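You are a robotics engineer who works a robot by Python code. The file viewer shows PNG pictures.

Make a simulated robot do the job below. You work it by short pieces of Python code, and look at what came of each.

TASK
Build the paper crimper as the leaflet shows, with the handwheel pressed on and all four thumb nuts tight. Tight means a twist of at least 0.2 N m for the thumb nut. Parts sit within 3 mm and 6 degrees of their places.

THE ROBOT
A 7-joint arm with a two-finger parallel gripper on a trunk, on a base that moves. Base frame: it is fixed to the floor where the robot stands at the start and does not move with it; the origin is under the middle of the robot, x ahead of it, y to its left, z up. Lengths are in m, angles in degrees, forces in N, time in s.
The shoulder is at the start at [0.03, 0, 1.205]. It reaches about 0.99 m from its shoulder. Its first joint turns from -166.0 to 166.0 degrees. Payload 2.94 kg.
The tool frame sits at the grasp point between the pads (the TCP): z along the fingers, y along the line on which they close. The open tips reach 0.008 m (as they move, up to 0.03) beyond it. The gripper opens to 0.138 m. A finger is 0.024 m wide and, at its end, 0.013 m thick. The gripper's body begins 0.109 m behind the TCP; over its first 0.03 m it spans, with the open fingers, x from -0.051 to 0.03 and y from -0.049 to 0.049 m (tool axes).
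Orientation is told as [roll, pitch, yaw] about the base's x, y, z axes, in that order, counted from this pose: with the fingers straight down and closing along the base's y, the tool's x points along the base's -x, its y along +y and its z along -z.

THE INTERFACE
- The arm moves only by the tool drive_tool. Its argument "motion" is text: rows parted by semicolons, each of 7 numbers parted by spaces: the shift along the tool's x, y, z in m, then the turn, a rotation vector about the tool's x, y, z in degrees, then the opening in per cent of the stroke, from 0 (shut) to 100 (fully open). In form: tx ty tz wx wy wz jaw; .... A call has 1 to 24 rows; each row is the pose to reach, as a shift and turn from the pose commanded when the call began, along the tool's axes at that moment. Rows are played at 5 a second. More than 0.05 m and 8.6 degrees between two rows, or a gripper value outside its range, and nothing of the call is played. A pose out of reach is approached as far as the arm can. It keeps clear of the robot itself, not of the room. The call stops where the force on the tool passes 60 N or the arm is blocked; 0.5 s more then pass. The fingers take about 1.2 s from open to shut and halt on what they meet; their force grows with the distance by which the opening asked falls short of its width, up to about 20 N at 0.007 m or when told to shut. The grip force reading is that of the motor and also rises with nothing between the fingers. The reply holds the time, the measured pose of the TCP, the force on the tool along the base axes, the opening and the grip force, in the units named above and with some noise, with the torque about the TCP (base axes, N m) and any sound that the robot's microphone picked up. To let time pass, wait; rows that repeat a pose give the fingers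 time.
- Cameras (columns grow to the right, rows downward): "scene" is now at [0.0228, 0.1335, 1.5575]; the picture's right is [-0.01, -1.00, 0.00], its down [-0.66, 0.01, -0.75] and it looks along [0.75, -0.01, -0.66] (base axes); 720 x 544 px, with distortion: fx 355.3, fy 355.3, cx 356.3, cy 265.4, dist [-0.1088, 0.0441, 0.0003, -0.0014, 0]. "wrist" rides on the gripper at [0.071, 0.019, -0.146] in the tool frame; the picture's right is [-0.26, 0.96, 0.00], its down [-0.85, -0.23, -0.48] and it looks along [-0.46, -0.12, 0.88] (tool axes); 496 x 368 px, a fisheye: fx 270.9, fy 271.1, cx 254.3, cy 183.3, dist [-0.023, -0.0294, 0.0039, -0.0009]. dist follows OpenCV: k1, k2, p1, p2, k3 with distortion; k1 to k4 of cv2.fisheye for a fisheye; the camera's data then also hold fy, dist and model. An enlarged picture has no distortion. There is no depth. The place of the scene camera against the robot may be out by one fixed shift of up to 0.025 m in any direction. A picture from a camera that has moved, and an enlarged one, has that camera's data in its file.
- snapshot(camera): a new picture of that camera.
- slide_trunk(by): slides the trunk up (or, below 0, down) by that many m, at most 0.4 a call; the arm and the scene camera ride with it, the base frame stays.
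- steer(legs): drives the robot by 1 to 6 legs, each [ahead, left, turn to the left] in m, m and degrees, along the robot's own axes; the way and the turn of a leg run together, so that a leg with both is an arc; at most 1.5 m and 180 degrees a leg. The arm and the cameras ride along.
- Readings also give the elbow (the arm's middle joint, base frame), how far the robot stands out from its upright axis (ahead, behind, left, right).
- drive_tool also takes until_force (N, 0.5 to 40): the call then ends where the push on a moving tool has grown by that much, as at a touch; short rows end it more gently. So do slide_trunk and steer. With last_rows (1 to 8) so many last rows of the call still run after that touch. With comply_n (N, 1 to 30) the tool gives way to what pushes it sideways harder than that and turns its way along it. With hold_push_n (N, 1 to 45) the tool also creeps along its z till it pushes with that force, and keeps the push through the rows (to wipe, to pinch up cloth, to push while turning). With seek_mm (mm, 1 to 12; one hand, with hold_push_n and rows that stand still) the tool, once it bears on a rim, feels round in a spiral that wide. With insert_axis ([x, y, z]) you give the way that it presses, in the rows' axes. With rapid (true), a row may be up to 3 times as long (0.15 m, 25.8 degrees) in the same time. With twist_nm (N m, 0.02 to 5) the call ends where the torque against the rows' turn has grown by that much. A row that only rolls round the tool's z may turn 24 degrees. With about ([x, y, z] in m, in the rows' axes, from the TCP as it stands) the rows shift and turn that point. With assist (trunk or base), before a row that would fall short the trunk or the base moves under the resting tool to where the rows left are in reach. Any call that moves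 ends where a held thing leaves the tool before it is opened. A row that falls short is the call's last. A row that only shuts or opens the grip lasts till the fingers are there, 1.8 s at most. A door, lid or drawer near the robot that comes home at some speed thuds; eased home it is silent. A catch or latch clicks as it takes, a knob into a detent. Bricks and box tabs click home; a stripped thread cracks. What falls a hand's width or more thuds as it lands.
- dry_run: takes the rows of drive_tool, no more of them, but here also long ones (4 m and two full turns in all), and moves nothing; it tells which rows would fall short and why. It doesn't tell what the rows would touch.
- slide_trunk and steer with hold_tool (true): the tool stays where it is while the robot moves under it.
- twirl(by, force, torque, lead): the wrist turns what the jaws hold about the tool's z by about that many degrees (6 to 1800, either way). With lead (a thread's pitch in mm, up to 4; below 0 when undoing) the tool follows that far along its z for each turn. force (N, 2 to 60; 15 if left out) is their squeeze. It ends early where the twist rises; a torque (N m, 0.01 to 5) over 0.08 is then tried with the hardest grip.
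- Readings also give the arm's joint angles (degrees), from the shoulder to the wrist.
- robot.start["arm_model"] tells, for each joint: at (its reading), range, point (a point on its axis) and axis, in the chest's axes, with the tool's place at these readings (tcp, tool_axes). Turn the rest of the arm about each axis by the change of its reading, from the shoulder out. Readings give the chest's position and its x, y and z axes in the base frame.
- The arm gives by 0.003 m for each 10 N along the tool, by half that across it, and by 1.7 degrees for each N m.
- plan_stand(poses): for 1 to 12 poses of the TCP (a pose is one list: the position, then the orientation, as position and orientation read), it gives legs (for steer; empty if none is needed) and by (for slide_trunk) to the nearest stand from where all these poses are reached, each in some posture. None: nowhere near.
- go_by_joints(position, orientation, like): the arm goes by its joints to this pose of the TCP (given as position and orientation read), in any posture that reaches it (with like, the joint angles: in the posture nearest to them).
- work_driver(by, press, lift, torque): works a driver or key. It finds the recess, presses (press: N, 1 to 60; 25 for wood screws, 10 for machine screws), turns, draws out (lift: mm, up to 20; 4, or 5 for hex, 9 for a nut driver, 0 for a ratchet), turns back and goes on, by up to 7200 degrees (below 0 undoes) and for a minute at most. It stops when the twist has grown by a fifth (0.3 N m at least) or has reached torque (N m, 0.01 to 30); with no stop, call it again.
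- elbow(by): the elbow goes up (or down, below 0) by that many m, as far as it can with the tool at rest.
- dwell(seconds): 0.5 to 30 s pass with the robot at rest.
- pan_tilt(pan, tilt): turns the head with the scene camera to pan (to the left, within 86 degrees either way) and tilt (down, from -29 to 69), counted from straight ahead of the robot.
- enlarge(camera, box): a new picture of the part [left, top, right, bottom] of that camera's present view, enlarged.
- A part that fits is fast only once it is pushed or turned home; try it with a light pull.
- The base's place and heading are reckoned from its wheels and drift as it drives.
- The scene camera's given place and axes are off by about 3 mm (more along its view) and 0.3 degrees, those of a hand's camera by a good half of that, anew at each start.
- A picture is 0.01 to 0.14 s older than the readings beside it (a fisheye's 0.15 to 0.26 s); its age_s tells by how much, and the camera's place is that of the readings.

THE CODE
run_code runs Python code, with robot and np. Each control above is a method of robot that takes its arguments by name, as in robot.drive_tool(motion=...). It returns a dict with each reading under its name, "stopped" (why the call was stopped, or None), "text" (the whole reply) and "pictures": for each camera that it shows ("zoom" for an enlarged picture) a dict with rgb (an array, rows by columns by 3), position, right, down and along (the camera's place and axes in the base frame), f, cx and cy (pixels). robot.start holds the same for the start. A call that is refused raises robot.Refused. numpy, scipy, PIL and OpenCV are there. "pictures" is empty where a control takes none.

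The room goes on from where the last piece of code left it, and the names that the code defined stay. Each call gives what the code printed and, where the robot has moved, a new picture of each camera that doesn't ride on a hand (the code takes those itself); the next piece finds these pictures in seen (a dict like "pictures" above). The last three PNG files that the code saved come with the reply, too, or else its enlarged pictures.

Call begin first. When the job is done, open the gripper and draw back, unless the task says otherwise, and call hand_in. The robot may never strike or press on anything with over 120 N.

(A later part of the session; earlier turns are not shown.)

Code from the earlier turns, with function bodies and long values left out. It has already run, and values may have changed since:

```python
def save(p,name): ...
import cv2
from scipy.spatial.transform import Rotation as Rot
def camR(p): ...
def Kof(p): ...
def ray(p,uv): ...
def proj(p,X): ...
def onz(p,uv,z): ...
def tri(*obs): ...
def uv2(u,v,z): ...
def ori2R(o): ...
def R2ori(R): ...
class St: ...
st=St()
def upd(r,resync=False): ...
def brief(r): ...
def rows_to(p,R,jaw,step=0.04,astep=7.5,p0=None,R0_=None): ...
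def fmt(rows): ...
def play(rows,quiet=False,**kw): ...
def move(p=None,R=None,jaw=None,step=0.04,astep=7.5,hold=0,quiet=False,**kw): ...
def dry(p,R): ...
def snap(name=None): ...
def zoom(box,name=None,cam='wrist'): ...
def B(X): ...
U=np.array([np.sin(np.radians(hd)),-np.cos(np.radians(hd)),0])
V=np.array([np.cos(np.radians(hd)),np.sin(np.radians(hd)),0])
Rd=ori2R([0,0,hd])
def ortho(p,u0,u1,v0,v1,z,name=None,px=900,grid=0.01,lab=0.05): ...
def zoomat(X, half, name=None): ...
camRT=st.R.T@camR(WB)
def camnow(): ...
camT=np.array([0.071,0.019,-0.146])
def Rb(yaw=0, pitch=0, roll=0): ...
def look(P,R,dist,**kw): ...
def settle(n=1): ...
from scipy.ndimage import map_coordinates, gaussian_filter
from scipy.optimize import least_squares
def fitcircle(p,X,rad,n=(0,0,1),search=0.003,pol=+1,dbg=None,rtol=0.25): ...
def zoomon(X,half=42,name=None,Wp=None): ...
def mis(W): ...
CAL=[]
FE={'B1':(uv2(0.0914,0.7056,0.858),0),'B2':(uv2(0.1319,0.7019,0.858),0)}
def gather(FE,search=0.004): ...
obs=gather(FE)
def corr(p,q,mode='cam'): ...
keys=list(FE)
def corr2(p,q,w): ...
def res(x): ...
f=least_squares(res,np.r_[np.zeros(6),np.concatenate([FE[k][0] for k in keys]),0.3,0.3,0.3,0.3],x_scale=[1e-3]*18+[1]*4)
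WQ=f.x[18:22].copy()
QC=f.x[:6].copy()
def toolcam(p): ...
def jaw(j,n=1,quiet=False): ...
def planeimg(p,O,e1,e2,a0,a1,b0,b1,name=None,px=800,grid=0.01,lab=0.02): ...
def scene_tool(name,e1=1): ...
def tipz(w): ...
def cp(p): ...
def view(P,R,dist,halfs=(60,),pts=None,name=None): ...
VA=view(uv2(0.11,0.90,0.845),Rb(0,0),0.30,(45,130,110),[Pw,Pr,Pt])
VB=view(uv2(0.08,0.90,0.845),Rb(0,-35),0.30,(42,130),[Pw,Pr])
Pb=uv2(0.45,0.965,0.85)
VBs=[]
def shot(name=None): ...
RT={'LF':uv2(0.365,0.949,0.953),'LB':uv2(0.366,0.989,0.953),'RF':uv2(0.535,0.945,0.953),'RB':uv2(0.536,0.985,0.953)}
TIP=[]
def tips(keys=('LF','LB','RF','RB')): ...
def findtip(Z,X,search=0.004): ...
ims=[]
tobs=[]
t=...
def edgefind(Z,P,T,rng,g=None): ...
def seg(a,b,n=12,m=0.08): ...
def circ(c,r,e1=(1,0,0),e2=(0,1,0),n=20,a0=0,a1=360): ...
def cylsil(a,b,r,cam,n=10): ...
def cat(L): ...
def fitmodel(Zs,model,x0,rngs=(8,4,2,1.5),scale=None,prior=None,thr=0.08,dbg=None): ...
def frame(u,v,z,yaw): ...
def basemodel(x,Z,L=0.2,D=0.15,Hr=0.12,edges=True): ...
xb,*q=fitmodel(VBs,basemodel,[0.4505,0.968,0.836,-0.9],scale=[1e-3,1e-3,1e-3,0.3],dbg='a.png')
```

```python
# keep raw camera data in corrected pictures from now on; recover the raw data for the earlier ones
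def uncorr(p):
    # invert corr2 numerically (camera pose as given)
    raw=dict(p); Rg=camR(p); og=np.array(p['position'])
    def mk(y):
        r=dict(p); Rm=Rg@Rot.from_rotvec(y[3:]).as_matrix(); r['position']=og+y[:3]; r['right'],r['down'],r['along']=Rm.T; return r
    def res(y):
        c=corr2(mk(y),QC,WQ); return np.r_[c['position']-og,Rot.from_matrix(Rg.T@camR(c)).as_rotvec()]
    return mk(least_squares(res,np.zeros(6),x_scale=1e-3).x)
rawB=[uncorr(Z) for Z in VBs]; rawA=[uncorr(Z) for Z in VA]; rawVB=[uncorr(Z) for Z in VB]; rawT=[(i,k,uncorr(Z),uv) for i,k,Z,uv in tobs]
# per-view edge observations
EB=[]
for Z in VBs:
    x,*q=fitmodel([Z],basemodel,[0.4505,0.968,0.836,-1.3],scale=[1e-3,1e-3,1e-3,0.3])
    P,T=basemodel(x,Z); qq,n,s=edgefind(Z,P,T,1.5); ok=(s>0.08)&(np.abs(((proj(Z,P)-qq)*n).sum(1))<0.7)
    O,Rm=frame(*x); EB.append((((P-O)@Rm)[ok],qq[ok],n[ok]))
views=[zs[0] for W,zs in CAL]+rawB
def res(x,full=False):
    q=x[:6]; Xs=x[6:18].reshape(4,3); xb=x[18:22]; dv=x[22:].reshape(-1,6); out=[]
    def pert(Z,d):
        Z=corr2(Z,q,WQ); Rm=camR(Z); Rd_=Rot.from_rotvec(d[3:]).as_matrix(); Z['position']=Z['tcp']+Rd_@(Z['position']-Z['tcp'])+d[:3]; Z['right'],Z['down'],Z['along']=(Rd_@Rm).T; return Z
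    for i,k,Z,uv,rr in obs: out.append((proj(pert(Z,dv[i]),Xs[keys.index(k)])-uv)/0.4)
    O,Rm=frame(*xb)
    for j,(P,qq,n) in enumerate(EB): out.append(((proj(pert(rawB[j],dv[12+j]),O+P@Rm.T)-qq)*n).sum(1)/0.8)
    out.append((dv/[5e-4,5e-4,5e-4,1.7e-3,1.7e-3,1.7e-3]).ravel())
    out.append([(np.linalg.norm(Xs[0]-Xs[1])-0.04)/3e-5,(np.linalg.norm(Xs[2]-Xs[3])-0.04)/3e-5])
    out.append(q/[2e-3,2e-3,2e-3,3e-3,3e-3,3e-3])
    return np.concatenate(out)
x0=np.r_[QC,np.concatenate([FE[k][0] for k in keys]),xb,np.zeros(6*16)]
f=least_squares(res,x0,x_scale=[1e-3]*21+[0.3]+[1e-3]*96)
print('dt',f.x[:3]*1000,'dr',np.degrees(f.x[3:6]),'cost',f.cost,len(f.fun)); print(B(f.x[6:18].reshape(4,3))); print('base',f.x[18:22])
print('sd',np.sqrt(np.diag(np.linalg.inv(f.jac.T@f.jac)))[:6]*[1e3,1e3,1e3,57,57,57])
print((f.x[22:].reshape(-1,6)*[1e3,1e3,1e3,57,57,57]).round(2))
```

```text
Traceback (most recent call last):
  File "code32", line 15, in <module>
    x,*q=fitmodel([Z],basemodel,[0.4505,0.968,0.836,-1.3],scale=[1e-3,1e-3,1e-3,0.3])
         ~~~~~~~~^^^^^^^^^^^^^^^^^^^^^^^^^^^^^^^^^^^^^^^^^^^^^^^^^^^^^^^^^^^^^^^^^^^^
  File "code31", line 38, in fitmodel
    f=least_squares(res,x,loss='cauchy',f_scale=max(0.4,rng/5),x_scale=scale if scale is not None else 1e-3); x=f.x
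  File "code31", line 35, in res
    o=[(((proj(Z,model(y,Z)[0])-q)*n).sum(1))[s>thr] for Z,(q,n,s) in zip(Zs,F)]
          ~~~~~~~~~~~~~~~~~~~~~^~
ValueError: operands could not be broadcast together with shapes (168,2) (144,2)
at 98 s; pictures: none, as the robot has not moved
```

```python
def basemodel(x,Z,L=0.2,D=0.15,Hr=0.12,edges=True):
    O,Rm=frame(*x[:4]); cam=Rm.T@(Z['position']-O); Ls=[]
    O0,R0_=frame(*xb[:4]); cam0=R0_.T@(Z['position']-O0)
    cs=[(-L/2,-D/2,0),(L/2,-D/2,0),(L/2,D/2,0),(-L/2,D/2,0)]
    if edges:
        for i in range(4):
            a=np.array(cs[i]);b=np.array(cs[(i+1)%4]); m=(a+b)/2
            if (cam0-m)@m<0: Ls.append(seg(a,b,24))
    for sx in(-1,1):
        for sy in(-1,1):
            c=np.array([sx*0.085,sy*0.02,0])
            Ls.append(cylsil(c+[0,0,0.03],c+[0,0,Hr-0.003],0.004,cam,12))
    P,T=cat(Ls); return O+P@Rm.T,T@Rm.T
EB=[]
for Z in VBs:
    x,*q=fitmodel([Z],basemodel,[0.4505,0.968,0.836,-1.3],scale=[1e-3,1e-3,1e-3,0.3])
    P,T=basemodel(x,Z); qq,n,s=edgefind(Z,P,T,1.5); ok=(s>0.08)&(np.abs(((proj(Z,P)-qq)*n).sum(1))<0.7)
    O,Rm=frame(*x); EB.append((((P-O)@Rm)[ok],qq[ok],n[ok]))
def res(x,full=False):
    q=x[:6]; Xs=x[6:18].reshape(4,3); xb=x[18:22]; dv=x[22:].reshape(-1,6); out=[]
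    def pert(Z,d):
        Z=corr2(Z,q,WQ); Rm=camR(Z); Rd_=Rot.from_rotvec(d[3:]).as_matrix(); Z['position']=Z['tcp']+Rd_@(Z['position']-Z['tcp'])+d[:3]; Z['right'],Z['down'],Z['along']=(Rd_@Rm).T; return Z
    for i,k,Z,uv,rr in obs: out.append((proj(pert(Z,dv[i]),Xs[keys.index(k)])-uv)/0.4)
    O,Rm=frame(*xb)
    for j,(P,qq,n) in enumerate(EB): out.append(((proj(pert(rawB[j],dv[12+j]),O+P@Rm.T)-qq)*n).sum(1)/0.8)
    out.append((dv/[5e-4,5e-4,5e-4,1.7e-3,1.7e-3,1.7e-3]).ravel())
    out.append([(np.linalg.norm(Xs[0]-Xs[1])-0.04)/3e-5,(np.linalg.norm(Xs[2]-Xs[3])-0.04)/3e-5])
    out.append(q/[2e-3,2e-3,2e-3,3e-3,3e-3,3e-3])
    return np.concatenate(out)
x0=np.r_[QC,np.concatenate([FE[k][0] for k in keys]),xb,np.zeros(6*16)]
f=least_squares(res,x0,x_scale=[1e-3]*21+[0.3]+[1e-3]*96,max_nfev=8)
print('dt',f.x[:3]*1000,'dr',np.degrees(f.x[3:6]),'cost',f.cost,len(f.fun)); print(B(f.x[6:18].reshape(4,3))); print('base',f.x[18:22])
print('sd',np.sqrt(np.diag(np.linalg.inv(f.jac.T@f.jac)))[:6]*[1e3,1e3,1e3,57,57,57])
print((f.x[22:].reshape(-1,6)*[1e3,1e3,1e3,57,57,57]).round(2))
```

```text
dt [ 0.4529  0.6663 -0.9135] dr [ 0.1419 -0.1097  0.0354] cost 49.12974484204533 806
[[0.0918 0.7053 0.8632]
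 [0.1316 0.7016 0.8632]
 [0.1775 0.6978 0.8431]
 [0.2165 0.7067 0.843 ]]
base [ 0.451   0.967   0.8357 -1.5808]
sd [0.4224 0.5367 0.8164 0.0575 0.0794 0.1299]
[[-0.15 -0.6   0.22 -0.03  0.   -0.04]
 [ 0.12  0.33  0.79 -0.04 -0.08  0.07]
 [-0.13  0.04 -0.08  0.05  0.06 -0.06]
 [ 0.14  0.01 -0.5   0.    0.02 -0.05]
 [ 0.1  -0.38 -0.26 -0.03 -0.02  0.06]
 [ 0.18  0.7  -0.71  0.03 -0.04  0.04]
 [-0.14 -0.3   0.03  0.02  0.02  0.1 ]
 [ 0.17  0.07 -0.65 -0.03 -0.   -0.08]
 [-0.03  0.22  0.19  0.01  0.02 -0.07]
 [ 0.25 -0.47  0.21 -0.03 -0.03  0.02]
 [-0.14  0.21 -0.06  0.    0.    0.02]
 [-0.36  0.17  0.83  0.02  0.   -0.02]
 [ 0.35 -0.16 -0.13 -0.04  0.01  0.04]
 [-0.24 -0.03  0.65 -0.05  0.04 -0.07]
 [ 0.32  0.29 -0.1  -0.02  0.04  0.08]
 [-0.43 -0.1  -0.43 -0.06  0.14 -0.02]]
at 98 s; pictures: none, as the robot has not moved
```

```python
QC=f.x[:6].copy(); xb=f.x[18:22].copy(); Xs=f.x[6:18].reshape(4,3)
def cp(p):
    raw=p.get('raw',p); q=corr2(raw,QC,WQ); q['raw']=raw; return q
VBs=[cp(z) for z in rawB]; VA=[cp(z) for z in rawA]; VB=[cp(z) for z in rawVB]
print('LF',B(tri(*[(cp(o[2]),o[3]) for o in rawT if o[1]=='LF'])[0]),'LB',B(tri(*[(cp(o[2]),o[3]) for o in rawT if o[1]=='LB'])[0]))
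# side face of block B, rectified: front face plane
Bc=(Xs[0]+Xs[1])/2; e=(Xs[1]-Xs[0]); e[2]=0; e/=np.linalg.norm(e); n=np.array([e[1],-e[0],0])
Z=cp(CAL[2][1][0]); a=planeimg(Z,Bc,e,-n,-0.04,0.04,-0.02,0.02,px=800,grid=0.005,lab=0.01)
b=planeimg(Z,Bc+n*0.01,e,[0,0,1],-0.04,0.04,-0.04,0.005,px=800,grid=0.005,lab=0.01); save(np.vstack([a,b]),'a.png')
Lc=(Xs[2]+Xs[3])/2; e=(Xs[3]-Xs[2]); e[2]=0; e/=np.linalg.norm(e); n=np.array([e[1],-e[0],0])
Z=cp(CAL[11][1][1]); a=planeimg(Z,Lc,e,-n,-0.04,0.04,-0.02,0.02,px=800,grid=0.005,lab=0.01)
b=planeimg(Z,Lc+n*0.009,e,[0,0,1],-0.04,0.04,-0.02,0.005,px=800,grid=0.005,lab=0.01); save(np.vstack([a,b]),'b.png')
ortho(VA[1],-0.02,0.30,0.84,1.05,0.848,'c.png',px=1100);
```

```text
LF [0.3655 0.9495 0.9573] LB [0.3667 0.9895 0.9572]
at 98 s; pictures: a.png, b.png, c.png
```

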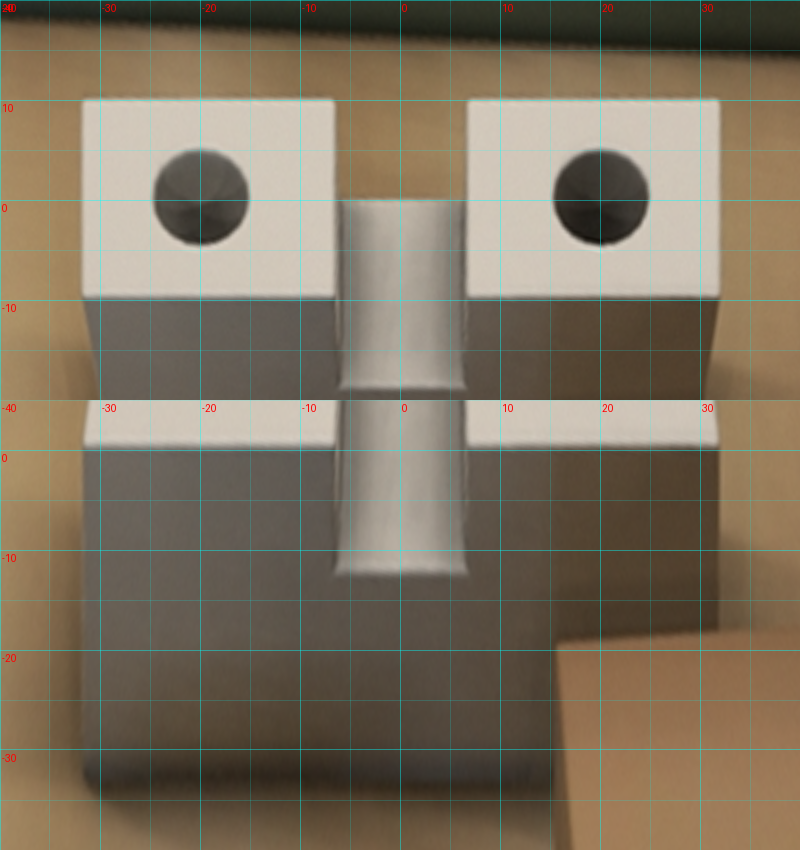

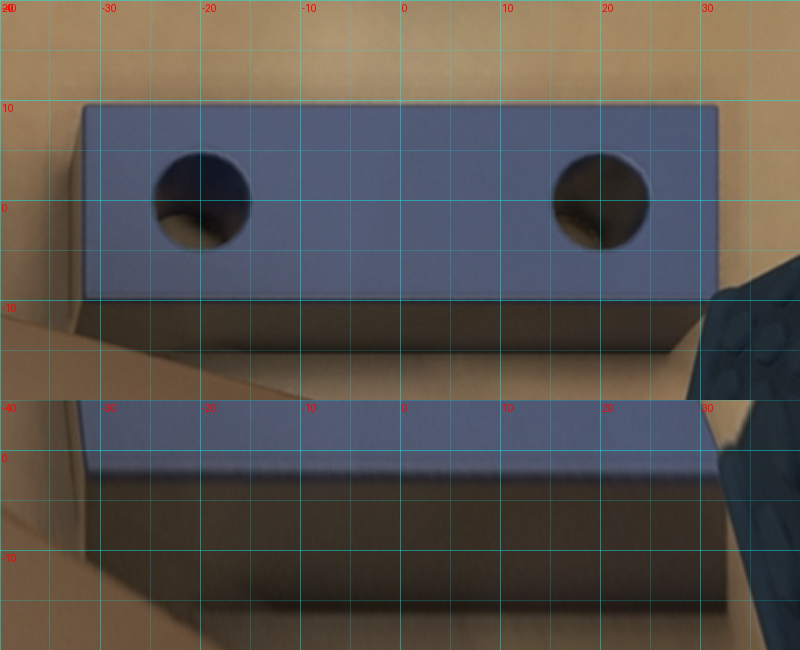

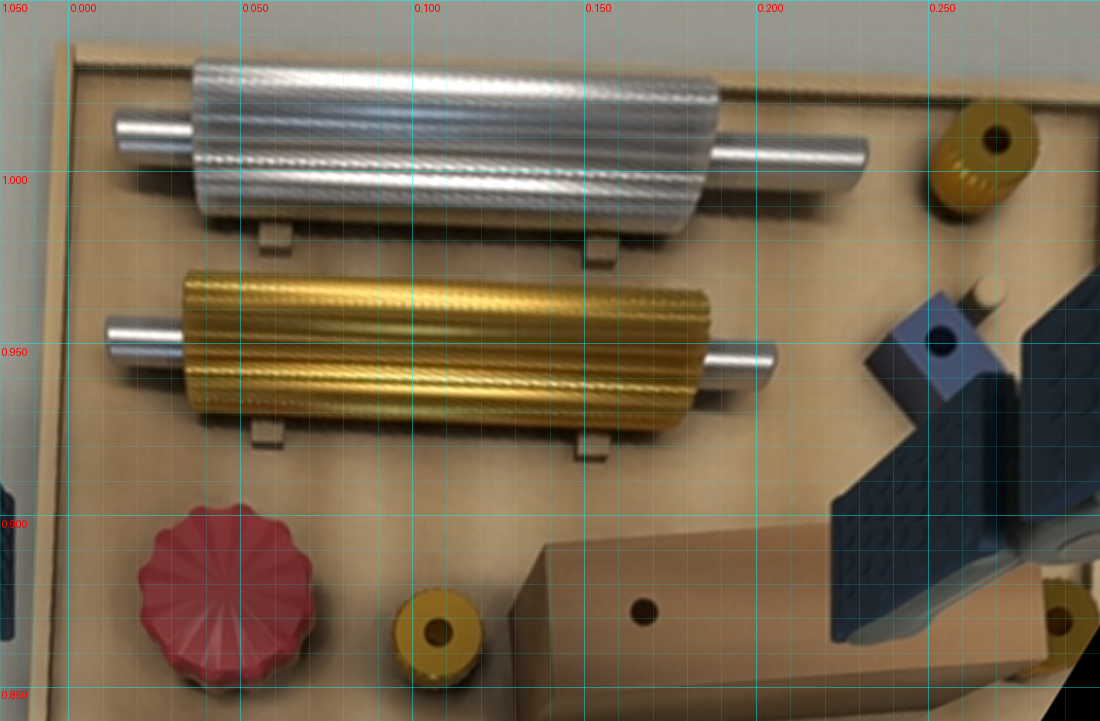

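```python
ZT=0.829  # tray floor
camRc=camRT@Rot.from_rotvec(QC[3:6]).as_matrix(); camTc=camT+camRT@QC[:3]
def toolof(Z):
    Rt=camR(Z)@camRc.T; return Z['position']-Rt@camTc,Rt
def barlocal(notch=True,holes=True,L=0.064,Wd=0.02,hr=0.0048,part='all'):
    Ls=[]
    for s in(1,-1):
        if part=='front' and s<0: continue
        x0=0.0065*s if notch else 0.0; x1=L/2*s
        for y in(Wd/2,-Wd/2): Ls.append(seg((x0,y,0),(x1,y,0),8))
        Ls.append(seg((x1,-Wd/2,0),(x1,Wd/2,0),8))
        if notch: Ls.append(seg((x0,-Wd/2,0),(x0,Wd/2,0),6))
        if holes: Ls.append(circ((0.02*s,0,0),hr,n=20))
    return cat(Ls)
def flat(local):
    P,T=local
    def m(x,Z):
        O,Rm=frame(*x[:4]); return O+P@Rm.T,T@Rm.T
    return m
SC4=[1e-3,1e-3,1e-3,0.5]
def locflat(local,x0,half=55,dbg='a.png',zsig=0.0005,rngs=(14,7,3,1.5),Z=None):
    if Z is None: shot(); Z=cp(zoomon(uv2(*x0[:3]),half))
    x,*q=fitmodel([Z],flat(local),x0,rngs=rngs,scale=SC4,dbg=dbg,prior=lambda y:[(y[2]-x0[2])/zsig])
    print('fit',x,np.round(q,2)); return x,Z
def pct(w): return w/0.138*100
def Ryaw(yaw): return Rb(yaw)
def servo(p_des,R_des,Z,**kw):
    """shift the commanded pose by the error seen in picture Z"""
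    pt,Rt=toolof(Z)
    return move(st.cp+(p_des-pt),(R_des@Rt.T)@st.cR,**kw)
# leave the base area upward, then to the tray
move(uv2(0.45,0.94,1.04),Rb(45),quiet=True)
move(uv2(0.30,0.90,1.04),Rd,quiet=True)
xB=np.array([0.1117,0.7034,0.8632,-5.3])
# long axis along u: tool x along -u (camera on the left) is yaw -90
yawB=xB[3]+90
move(uv2(0.15,0.72,1.0),Rb(yawB),jaw=pct(0.034),quiet=True)
move(uv2(xB[0],xB[1],xB[2]+0.045),Rb(yawB))
xB,Z=locflat(barlocal(),xB)
pt,Rt=toolof(Z); print(B(pt),R2ori(Rt)); save(st.W,'b.png')
```

```text
t 104.9 p [0.6852 0.1976 0.9127] o [0.1, 0.3, 109.6] F [-0.2, 0.4, -0.1] T [0.0, 0.02, -0.02] w 0.0335 gf 0.0 stop None
fit [ 0.1112  0.7034  0.8611 -5.1305] [  0.35   0.7  101.  ]
[0.1105 0.7044 0.9115] [ -0.009    0.0957 109.5707]
at 105 s; pictures: scene, a.png, b.png
```

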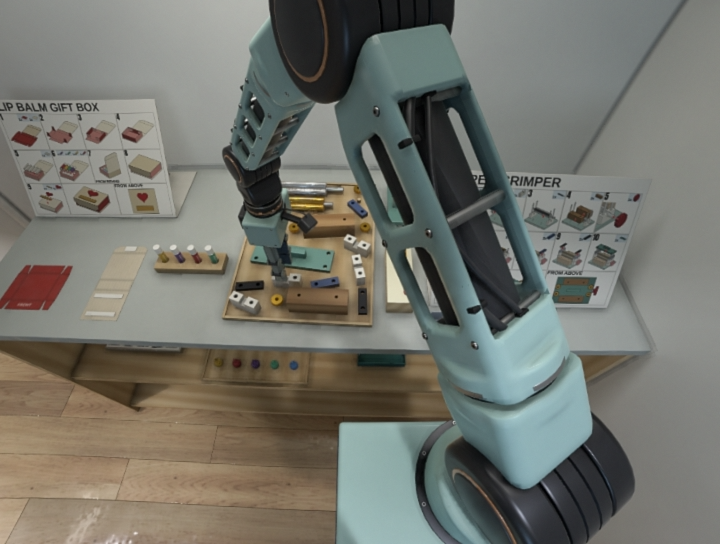

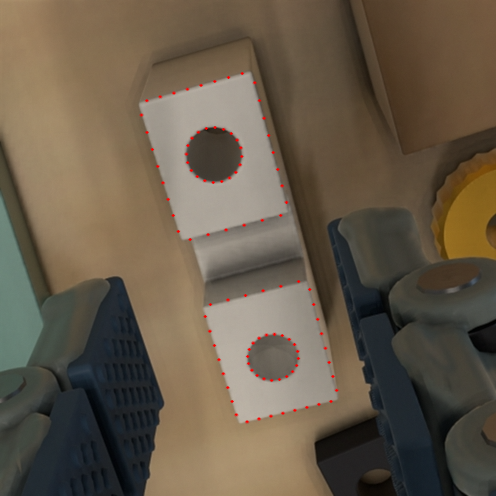

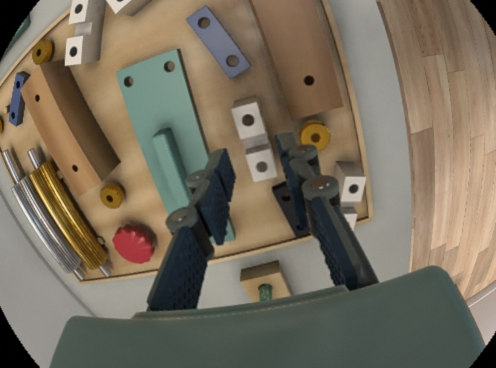

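```python
st.lastsync=None
def shot(name=None,g=0.5):
    settle(); W=snap(name); W['tcp']=st.p.copy(); W['tR']=st.R.copy(); W['q']=st.r['joint angles']
    if g and (st.lastsync is None or np.linalg.norm(st.lastsync-st.p)>0.0006):
        Rc=camR(W)@camRT.T; pc=W['position']-Rc@camT
        pm=0.65*st.p+0.35*pc; Rm=st.R@Rot.from_rotvec(0.75*Rot.from_matrix(st.R.T@Rc).as_rotvec()).as_matrix()
        e=pm-st.cp; gg=g if np.linalg.norm(e)<0.002 else 0.8
        st.cp=st.cp+gg*e; st.cR=st.cR@Rot.from_rotvec(g*Rot.from_matrix(st.cR.T@Rm).as_rotvec()).as_matrix()
        st.lastsync=st.p.copy()
    W['cp']=st.cp.copy(); W['cR']=st.cR.copy(); st.W=W
    return W
def mdim(x,Z):
    return flat(barlocal(L=x[4],Wd=x[5],hr=x[6]))(x,Z)
shot(); Z=cp(zoomon(uv2(*xB[:3]),55))
x,*q=fitmodel([Z],mdim,np.r_[xB,0.064,0.02,0.0048],rngs=(7,3,1.5),scale=SC4+[1e-3]*3); print(x,q,B(toolof(Z)[0]))
BL=dict(L=0.0637,Wd=0.0197,hr=0.00475)
xB[2]=0.8632
xB,Z=locflat(barlocal(**BL),xB,Z=Z,zsig=0.0001)
pt,Rt=toolof(Z); print(B(pt),R2ori(Rt))
servo(uv2(xB[0],xB[1],xB[2]+0.035),Rb(xB[3]+90),Z)
xB,Z=locflat(barlocal(**BL),xB,zsig=0.0001); pt,Rt=toolof(Z); print(B(pt),R2ori(Rt))
servo(uv2(xB[0],xB[1],xB[2]+0.008),Rb(xB[3]+90),Z,step=0.01,until_force=5)
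xB,Z=locflat(barlocal(**BL),xB,zsig=0.0001,half=65); pt,Rt=toolof(Z); print(B(pt),R2ori(Rt))
```

```text
[ 0.1113  0.7036  0.8625 -5.2639  0.0637  0.0197  0.0048] [np.float64(0.14569676732841602), np.float64(0.87), 100] [0.1103 0.7046 0.9122]
fit [ 0.1113  0.7036  0.8625 -5.2672] [  0.17   0.83 101.  ]
[0.1103 0.7046 0.9122] [ -0.0111   0.1182 109.5419]
t 106.5 p [0.6846 0.1956 0.8965] o [-0.1, 0.1, 109.5] F [-0.2, -0.4, -0.4] T [0.03, 0.0, 0.0] w 0.0335 gf 0.1 stop None
fit [ 0.1119  0.7033  0.8625 -5.3061] [  0.19   0.75 101.  ]
[0.1117 0.703  0.8969] [  0.0415   0.1263 109.4712]
t 108.5 p [0.6845 0.1955 0.8682] o [0.2, -0.3, 110.0] F [0.2, -0.5, -0.1] T [0.01, -0.02, 0.0] w 0.0335 gf 0.2 stop None
fit [ 0.112   0.7035  0.8628 -5.2914] [  0.23   0.71 101.  ]
[0.1117 0.7032 0.8694] [  0.1249  -0.1796 109.9351]
at 109 s; pictures: scene, a.png
```

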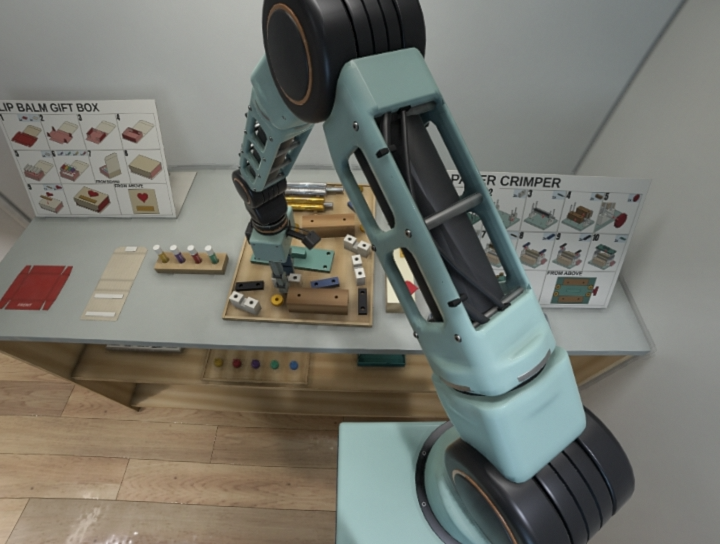

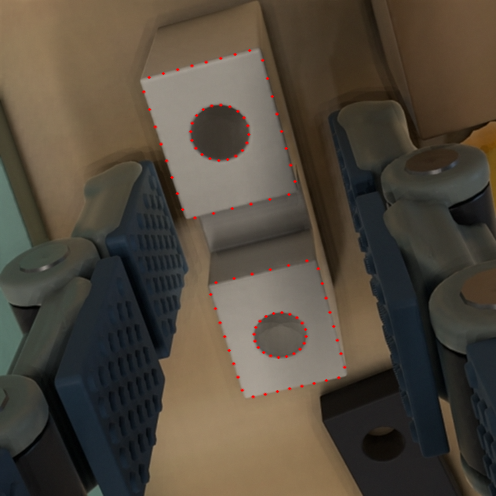

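```python
def toolcam(p):
    q=dict(p); q['position']=camTc.copy(); q['right'],q['down'],q['along']=camRc.T; return q
FLIP=np.diag([1.,-1,-1])   # part axes (z up) in the tool frame (z along the fingers)
def heldpose(x,Rp0=FLIP): return np.array(x[:3]),Rot.from_rotvec(np.radians(x[3:6])).as_matrix()@Rp0
def heldmodel(local,Rp0=FLIP):
    P,T=local
    def m(x,Z):
        O,Rm=heldpose(x,Rp0); return O+P@Rm.T,T@Rm.T
    return m
SC6=[1e-3]*3+[0.5]*3
def heldfit(local,x0,half=65,dbg='a.png',sig=(0.003,0.001,0.003,0.5,3,1),rngs=(10,5,2.5,1.5),Rp0=FLIP,Z=None,ctr=None,model=None):
    x0=np.array(x0,float)
    if Z is None:
        shot(); Z=cp(zoomon(st.p+st.R@(x0[:3] if ctr is None else np.array(ctr)),half))
    x,*q=fitmodel([toolcam(Z)],model or heldmodel(local,Rp0),x0,rngs=rngs,scale=SC6,dbg=dbg,prior=lambda y:(y-x0)/np.array(sig))
    print('held',x[:3]*1000,x[3:],np.round(q,2)); return x,Z
r=jaw(0); r=jaw(0)
move(st.cp+[0,0,0.02],step=0.005)
move(st.cp+[0,0,0.07],step=0.02)
hB,Z=heldfit(barlocal(**BL),[0,0,0.0066,0,0,0]); print(st.r['mean force'],st.r['gripper_width'])
```

```text
t 109.8 p [0.6848 0.1966 0.8697] o [0.2, -0.3, 110.0] F [0.5, 0.4, -0.6] T [-0.04, -0.01, -0.03] w 0.0201 gf 19.9 stop None
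t 110.1 p [0.6848 0.1966 0.8697] o [0.2, -0.3, 110.0] F [0.0, -0.1, -0.5] T [-0.02, 0.03, 0.02] w 0.0201 gf 20.1 stop None
t 111.2 p [0.6839 0.196  0.8886] o [0.2, -0.3, 110.0] F [0.2, 0.3, -0.2] T [0.0, 0.0, -0.01] w 0.0201 gf 19.5 stop None
t 112.4 p [0.6863 0.1959 0.9594] o [0.1, -0.3, 110.0] F [-0.1, 0.6, 0.0] T [0.02, -0.01, 0.01] w 0.0201 gf 19.7 stop None
held [0.479  0.4547 5.9852] [0.0099 0.5549 0.2537] [  0.23   0.81 103.  ]
[-0.15, -0.14, -0.44] 0.0201
at 113 s; pictures: scene, a.png
```

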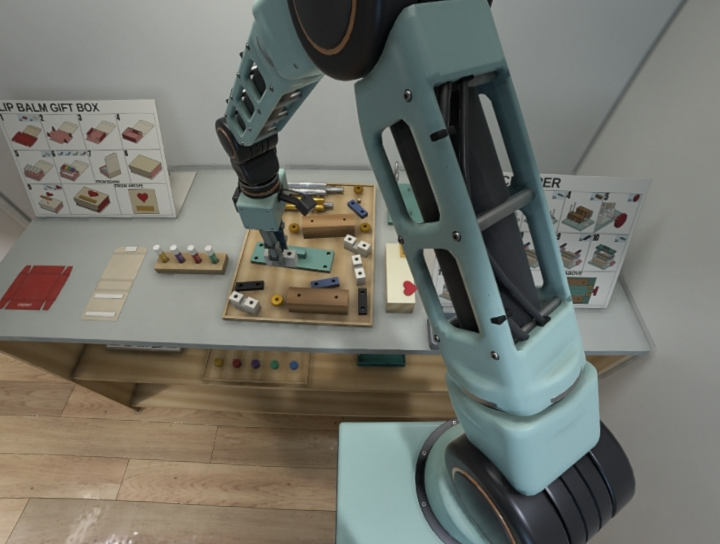

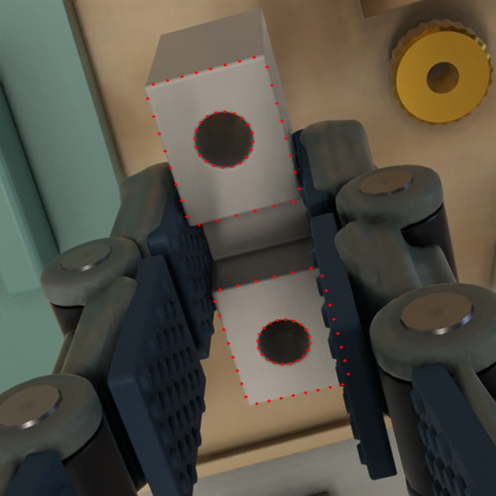

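```python
def segbox(o,P,lo,hi):
    d=P-o; d=np.where(np.abs(d)<1e-9,1e-9,d); t0=(np.array(lo)-o)/d; t1=(np.array(hi)-o)/d
    a=np.minimum(t0,t1).max(1); b=np.maximum(t0,t1).min(1)
    return (a<b)&(b>0)&(a<0.995)
def hidden(Z,P,w,boxes=()):
    pt,Rt=toolof(Z); Q=(P-pt)@Rt; o=camTc; tz=tipz(w); h=np.zeros(len(P),bool); m=0.0012
    for s in(1,-1):
        for (y0,y1,z0,z1,xh) in [(0,0.016,tz-0.03,tz,0.0125),(0,0.023,tz-0.09,tz-0.028,0.014)]:
            ys=sorted([s*(w/2+y0-m),s*(w/2+y1+m)]); h|=segbox(o,Q,(-xh-m,ys[0],z0),(xh+m,ys[1],z1+m))
        for t in np.linspace(0,1,6):
            y=s*((w/2+0.014)*(1-t)+0.035*t); z=(tz-0.08)*(1-t)-0.116*t
            h|=segbox(o,Q,(-0.014,y-0.011,z-0.008),(0.014,y+0.011,z+0.008))
    h|=segbox(o,Q,(-0.055,-0.052,-0.2),(0.033,0.052,-0.107))
    for lo,hi in boxes: h|=segbox(o,Q,np.array(lo)-m,np.array(hi)+m)
    return h
st.obst=[]   # boxes in the base's own frame that hide edges
def baselocal(cam,z0=0.03,rods=True,pins=False):
    L=0.2;D=0.15;Ls=[]
    cs=[(-L/2,-D/2,0),(L/2,-D/2,0),(L/2,D/2,0),(-L/2,D/2,0)]
    for i in range(4):
        a=np.array(cs[i]);b=np.array(cs[(i+1)%4]); m=(a+b)/2
        if (cam-m)@m<0: Ls.append(seg(a,b,30,0.03))
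        else: Ls.append(seg(a+[0,0,-0.0001],b+[0,0,-0.0001],2,0.03))
    if rods:
        for sx in(-1,1):
            for sy in(-1,1):
                c=np.array([sx*0.085,sy*0.02,0]); Ls.append(cylsil(c+[0,0,z0],c+[0,0,0.118],0.004,cam,14))
    return cat(Ls)
def locbase(boxes=(),half=125,dbg='a.png',z0=0.02,ctr=None,rngs=(5,3,1.5),extra=None):
    shot(); O,Rm=frame(*xb); Z=cp(zoomon(O+[0,0,0.02] if ctr is None else ctr,half))
    cam=Rm.T@(Z['position']-O); P,T=baselocal(cam,z0)
    h=hidden(Z,O+P@Rm.T,st.r['gripper_width'],boxes)
    for lo,hi in st.obst: h|=segbox(cam,P,lo,hi)
    P,T=P[~h],T[~h]
    if extra is not None:
        P2,T2=extra; h=hidden(Z,O+P2@Rm.T,st.r['gripper_width'],boxes); P,T=cat([(P,T),(P2[~h],T2[~h])])
    x,*q=fitmodel([Z],flat((P,T)),xb,rngs=rngs,scale=SC4,dbg=dbg,prior=lambda y:(y-xb)/[0.003,0.003,0.001,0.3])
    print('base',x,'d',(x-xb)[:3]*1000,np.round(q,2)); return x,Z
def partgoal(xbase,loc,yaw=-90):
    O,Rm=frame(*xbase); return O+Rm@np.array(loc),Rm@Rot.from_euler('z',yaw,degrees=True).as_matrix()
def toolgoal(xbase,loc,h,yaw=-90,Rp0=FLIP):
    Og,Rg=partgoal(xbase,loc,yaw); o,Rp=heldpose(h,Rp0); Rt=Rg@Rp.T; return Og-Rt@o,Rt
def report(xbase,Z,h,Rp0=FLIP,depth=0.0):
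    pt,Rt=toolof(Z); o,Rp=heldpose(h,Rp0); O,Rm=frame(*xbase)
    Rw=Rm.T@Rt@Rp; pos=Rm.T@(pt+Rt@o-O)+Rw@[0,0,-depth]
    print('part in base mm',pos*1000,'rpy',Rot.from_matrix(Rw).as_euler('zyx',degrees=True)[::-1]); return pos,Rw
hB[4]*=0.5
HR=0.1216
pg,Rg=toolgoal(xb,(-0.085,0,HR+0.034+0.012),hB); print(B(pg),R2ori(Rg),dry(pg,Rg))
move(uv2(0.2,0.8,1.04),Rb(45),quiet=True)
move(pg+[0,0,0.025],Rg,quiet=True); move(pg,Rg,step=0.015)
boxB=[((-0.033,-0.011,0.005),(0.033,0.011,0.041))]
x,Z=locbase(boxB); report(x,Z,hB,depth=0.034); save(st.W,'b.png')
```

```text
[0.3665 0.9697 1.0093] [ 0.0093 -0.2774 23.6729] every row is in reach
t 117.4 p [1.0329 0.0793 1.0099] o [0.0, -0.1, 23.9] F [0.6, -0.4, -0.5] T [-0.01, 0.01, 0.05] w 0.0201 gf 20.5 stop None
base [ 0.4506  0.9656  0.8372 -1.544 ] d [-0.3665 -1.3946  1.5247] [  0.16   0.99 140.  ]
part in base mm [-86.5503   0.6059 132.3067] rpy [ -0.1476   0.0341 -89.8032]
at 118 s; pictures: scene, a.png, b.png
```

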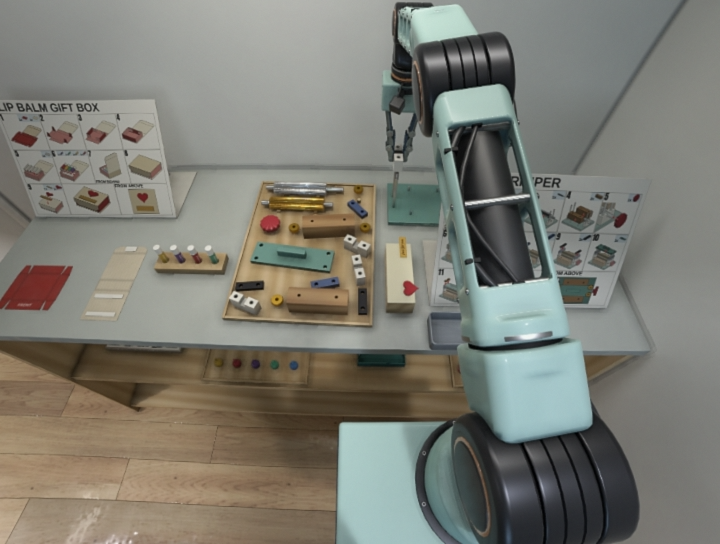

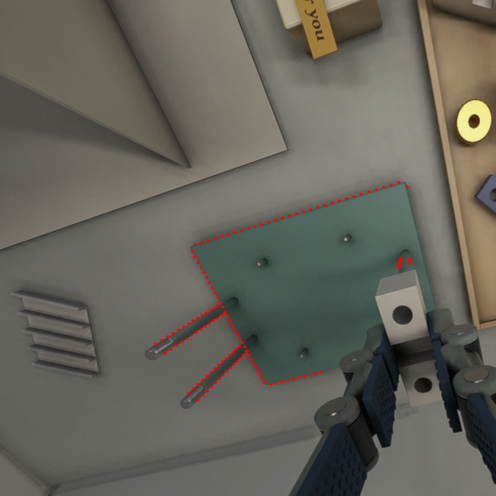

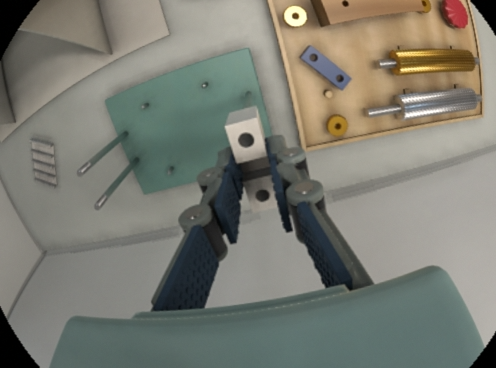

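```python
def align(loc,h,boxes,depth,n=4,tol=0.0004,yaw=-90,Rp0=FLIP,first=None,**kw):
    for i in range(n):
        if i==0 and first is not None: x,Z=first
        else: x,Z=locbase(boxes,**kw)
        pos,Rw=report(x,Z,h,Rp0,depth)
        pg,Rg=toolgoal(x,loc,h,yaw,Rp0); pt,Rt=toolof(Z)
        e=pos+[0,0,depth]-np.array(loc)
        if np.linalg.norm(e[:2])<tol and abs(e[2])<0.002 and np.degrees(Rot.from_matrix(Rg@Rt.T).magnitude())<0.5: break
        if i<n-1: servo(pg,Rg,Z,step=0.005,quiet=True)
    return x,Z
x,Z=align((-0.085,0,HR+0.034+0.004),hB,boxB,0.034,first=(x,Z))
r=move(st.cp+[0,0,-0.016],step=0.002,until_force=4)
x,Z=locbase(boxB); report(x,Z,hB,depth=0.034); print(st.r['mean force'])
```

```text
part in base mm [-86.5503   0.6059 132.3067] rpy [ -0.1476   0.0341 -89.8032]
base [ 0.4506  0.9661  0.8366 -1.4923] d [-0.3336 -0.8619  0.9678] [  0.17   0.99 136.  ]
part in base mm [-84.2076  -0.9279 125.6515] rpy [ -0.1418   0.0021 -90.2803]
base [ 0.4513  0.9662  0.8366 -1.5092] d [ 0.373  -0.8071  0.9364] [  0.16   0.99 137.  ]
part in base mm [-84.2882   0.119  125.577 ] rpy [ -0.1187   0.0199 -90.2793]
base [ 0.4508  0.9654  0.8368 -1.5612] d [-0.1881 -1.5433  1.1396] [  0.19   0.99 138.  ]
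part in base mm [-86.3038   0.6775 124.5579] rpy [  0.2832   0.0201 -89.7943]
t 123.4 p [1.0326 0.0779 0.9865] o [0.1, -0.8, 23.9] F [0.0, 0.4, -0.9] T [0.0, -0.03, 0.0] w 0.0201 gf 19.9 stop None
base [ 0.4507  0.9658  0.8364 -1.4732] d [-0.309  -1.1951  0.749 ] [  0.17   0.98 133.  ]
part in base mm [-85.4305   0.4183 109.8307] rpy [  0.2668   0.0501 -89.8384]
[-0.46, -0.1, -0.63]
at 124 s; pictures: scene, a.png
```

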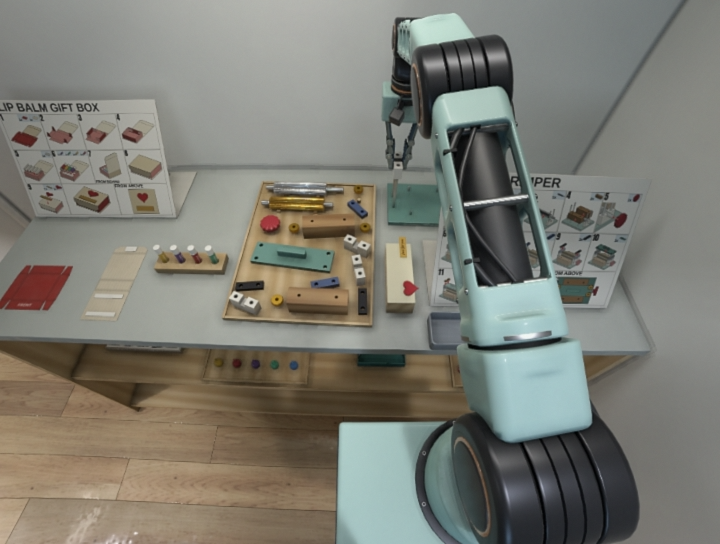

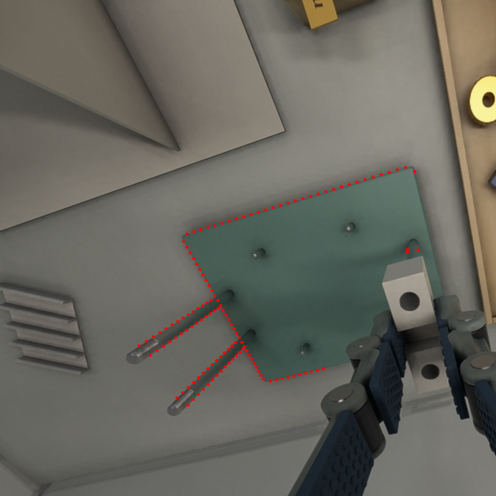

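```python
r=move(st.cp+[0,0,-0.05],step=0.005,until_force=6)
x,Z=locbase(boxB); pos,Rw=report(x,Z,hB,depth=0.034); print(st.r['mean force'])
if not r['stopped']:
    r=move(st.cp+[0,0,-(pos[2]-0.005)],step=0.005,until_force=6)
    x,Z=locbase(boxB); pos,Rw=report(x,Z,hB,depth=0.034); print(st.r['mean force'])
if not r['stopped']:
    r=move(st.cp+[0,0,-0.009],step=0.001,until_force=3)
    x,Z=locbase(boxB); pos,Rw=report(x,Z,hB,depth=0.034); print(st.r['mean force'],B(st.r['elbow']))
```

```text
t 126.4 p [1.0329 0.0782 0.9363] o [0.1, -0.7, 23.9] F [0.0, 0.4, -1.6] T [-0.01, -0.02, 0.01] w 0.0201 gf 20.1 stop None
base [ 0.4512  0.9663  0.8366 -1.4717] d [ 0.2173 -0.6343  0.9025] [  0.2    0.97 139.  ]
part in base mm [-85.8817   0.0643  59.726 ] rpy [  0.2901  -0.0026 -89.795 ]
[-0.23, -0.03, -0.51]
t 129.5 p [1.033  0.0794 0.881 ] o [0.1, -0.8, 23.9] F [0.3, -0.4, -0.6] T [0.0, 0.02, 0.0] w 0.0201 gf 20.0 stop None
base [ 0.4504  0.9667  0.8365 -1.612 ] d [-0.5319 -0.3125  0.8356] [  0.22   0.96 165.  ]
part in base mm [-85.7647  -0.3225   4.5292] rpy [  0.3311   0.0639 -89.7353]
[0.04, -0.39, -0.48]
!! stopped in row 6: the force on the tool changed by as much as was asked; the commanded pose now lies on the row's line, as far along as the tool got []
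t 131.8 p [1.0328 0.0782 0.878 ] o [0.1, -0.5, 24.1] F [0.3, 0.1, 0.1] T [-0.04, 0.03, -0.01] w 0.0201 gf 19.5 stop stopped in row 6: the force on the tool changed by as much as was asked; the commanded pose now lies on the row's line, as far along as the tool got
base [ 0.451   0.9666  0.8359 -1.5938] d [ 0.0109 -0.3724  0.2483] [  0.21   0.97 165.  ]
part in base mm [-85.5951  -0.3472   2.0076] rpy [  0.2894   0.0844 -89.7128]
[-0.38, 0.14, 0.33] [0.3689 0.6422 1.287 ]
at 132 s; pictures: scene, a.png
```

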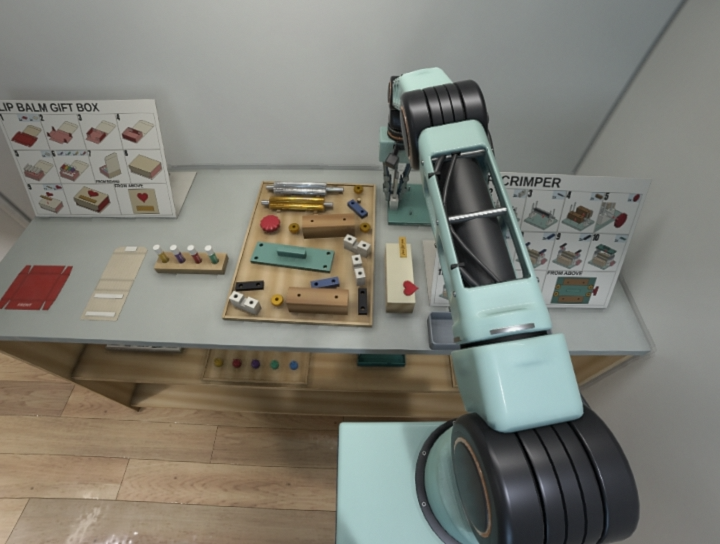

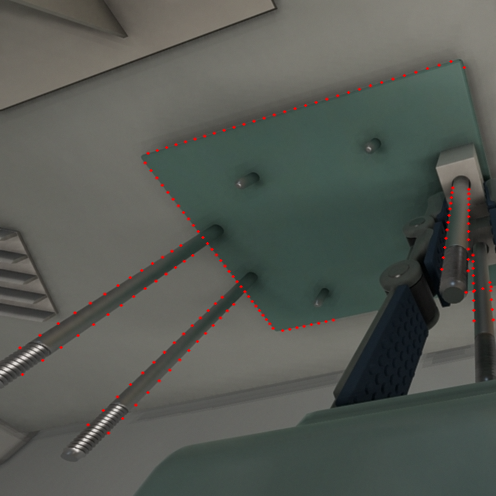

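```python
h2,Z=heldfit(barlocal(holes=False,**BL),hB,dbg='b.png')
r=jaw(pct(0.034))
r=move(st.cp+[0,0,0.135],step=0.015,until_force=6)
x,Z=locbase()
Z=cp(zoomon(frame(*x)[0]+frame(*x)[1]@[-0.085,0,0.03],45,'c.png'))
O,Rm=frame(*x)
planeimg(Z,O+Rm@[-0.085,-0.032,0],Rm[:,0],[0,0,1],-0.02,0.02,-0.005,0.04,'b.png',px=600,grid=0.005,lab=0.01);
```

```text
held [0.5442 0.3567 5.9062] [0.0614 0.3315 0.3832] [ 0.23  0.67 55.  ]
t 133.4 p [1.0328 0.0782 0.8779] o [0.2, -0.6, 23.9] F [0.3, 0.2, 1.4] T [0.0, 0.0, 0.02] w 0.0334 gf 0.1 stop None
t 139.2 p [1.0321 0.0797 1.0128] o [0.2, -0.7, 23.9] F [0.4, 0.8, 0.5] T [0.04, -0.01, 0.0] w 0.0334 gf 0.0 stop None
base [ 0.4503  0.9658  0.8363 -1.4499] d [-0.6506 -1.16    0.5919] [  0.21   0.88 191.  ]
at 140 s; pictures: scene, a.png, c.png, b.png
```

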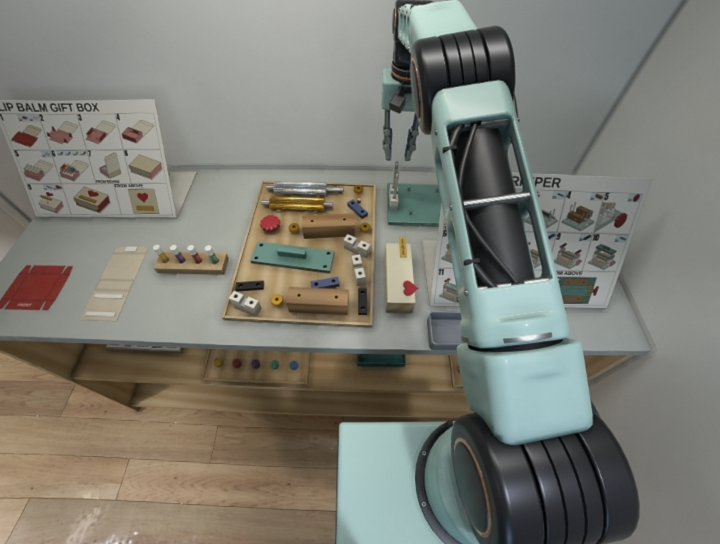

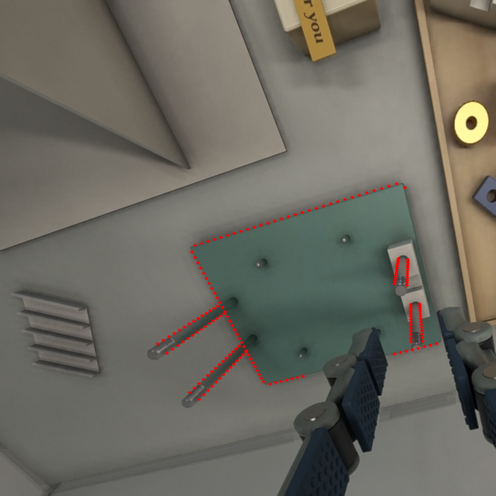

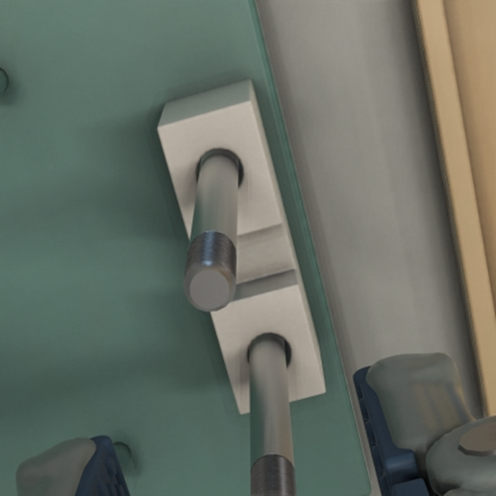

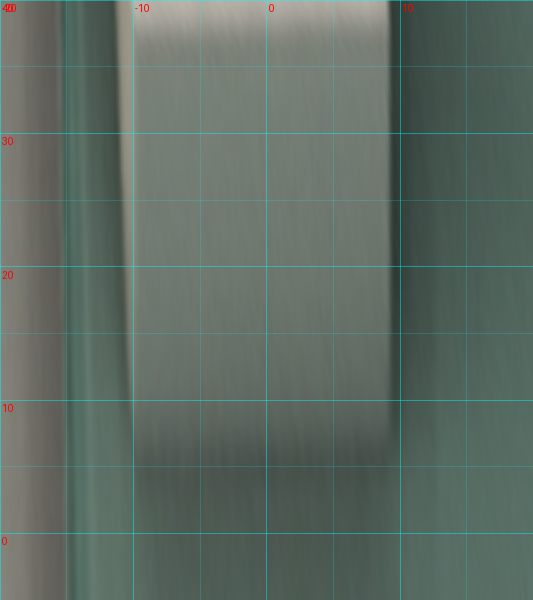

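```python
xb=np.array([0.4508,0.9662,0.8365,-1.52])
move(uv2(0.30,0.90,1.03),Rd,quiet=True)
move(uv2(0.24,0.76,1.0),Rb(0,15),jaw=100,quiet=True); shot(); Z1=cp(zoomon(uv2(0.24,0.76,0.85),125))
ortho(Z1,0.12,0.36,0.60,0.92,0.8632,'a.png',px=1100)
move(uv2(0.06,0.68,1.0),Rb(0,15),quiet=True); shot(); Z2=cp(zoomon(uv2(0.07,0.70,0.85),125))
ortho(Z2,-0.05,0.22,0.59,0.85,0.8632,'b.png',px=1000);
```

```text
at 145 s; pictures: scene, a.png, b.png
```

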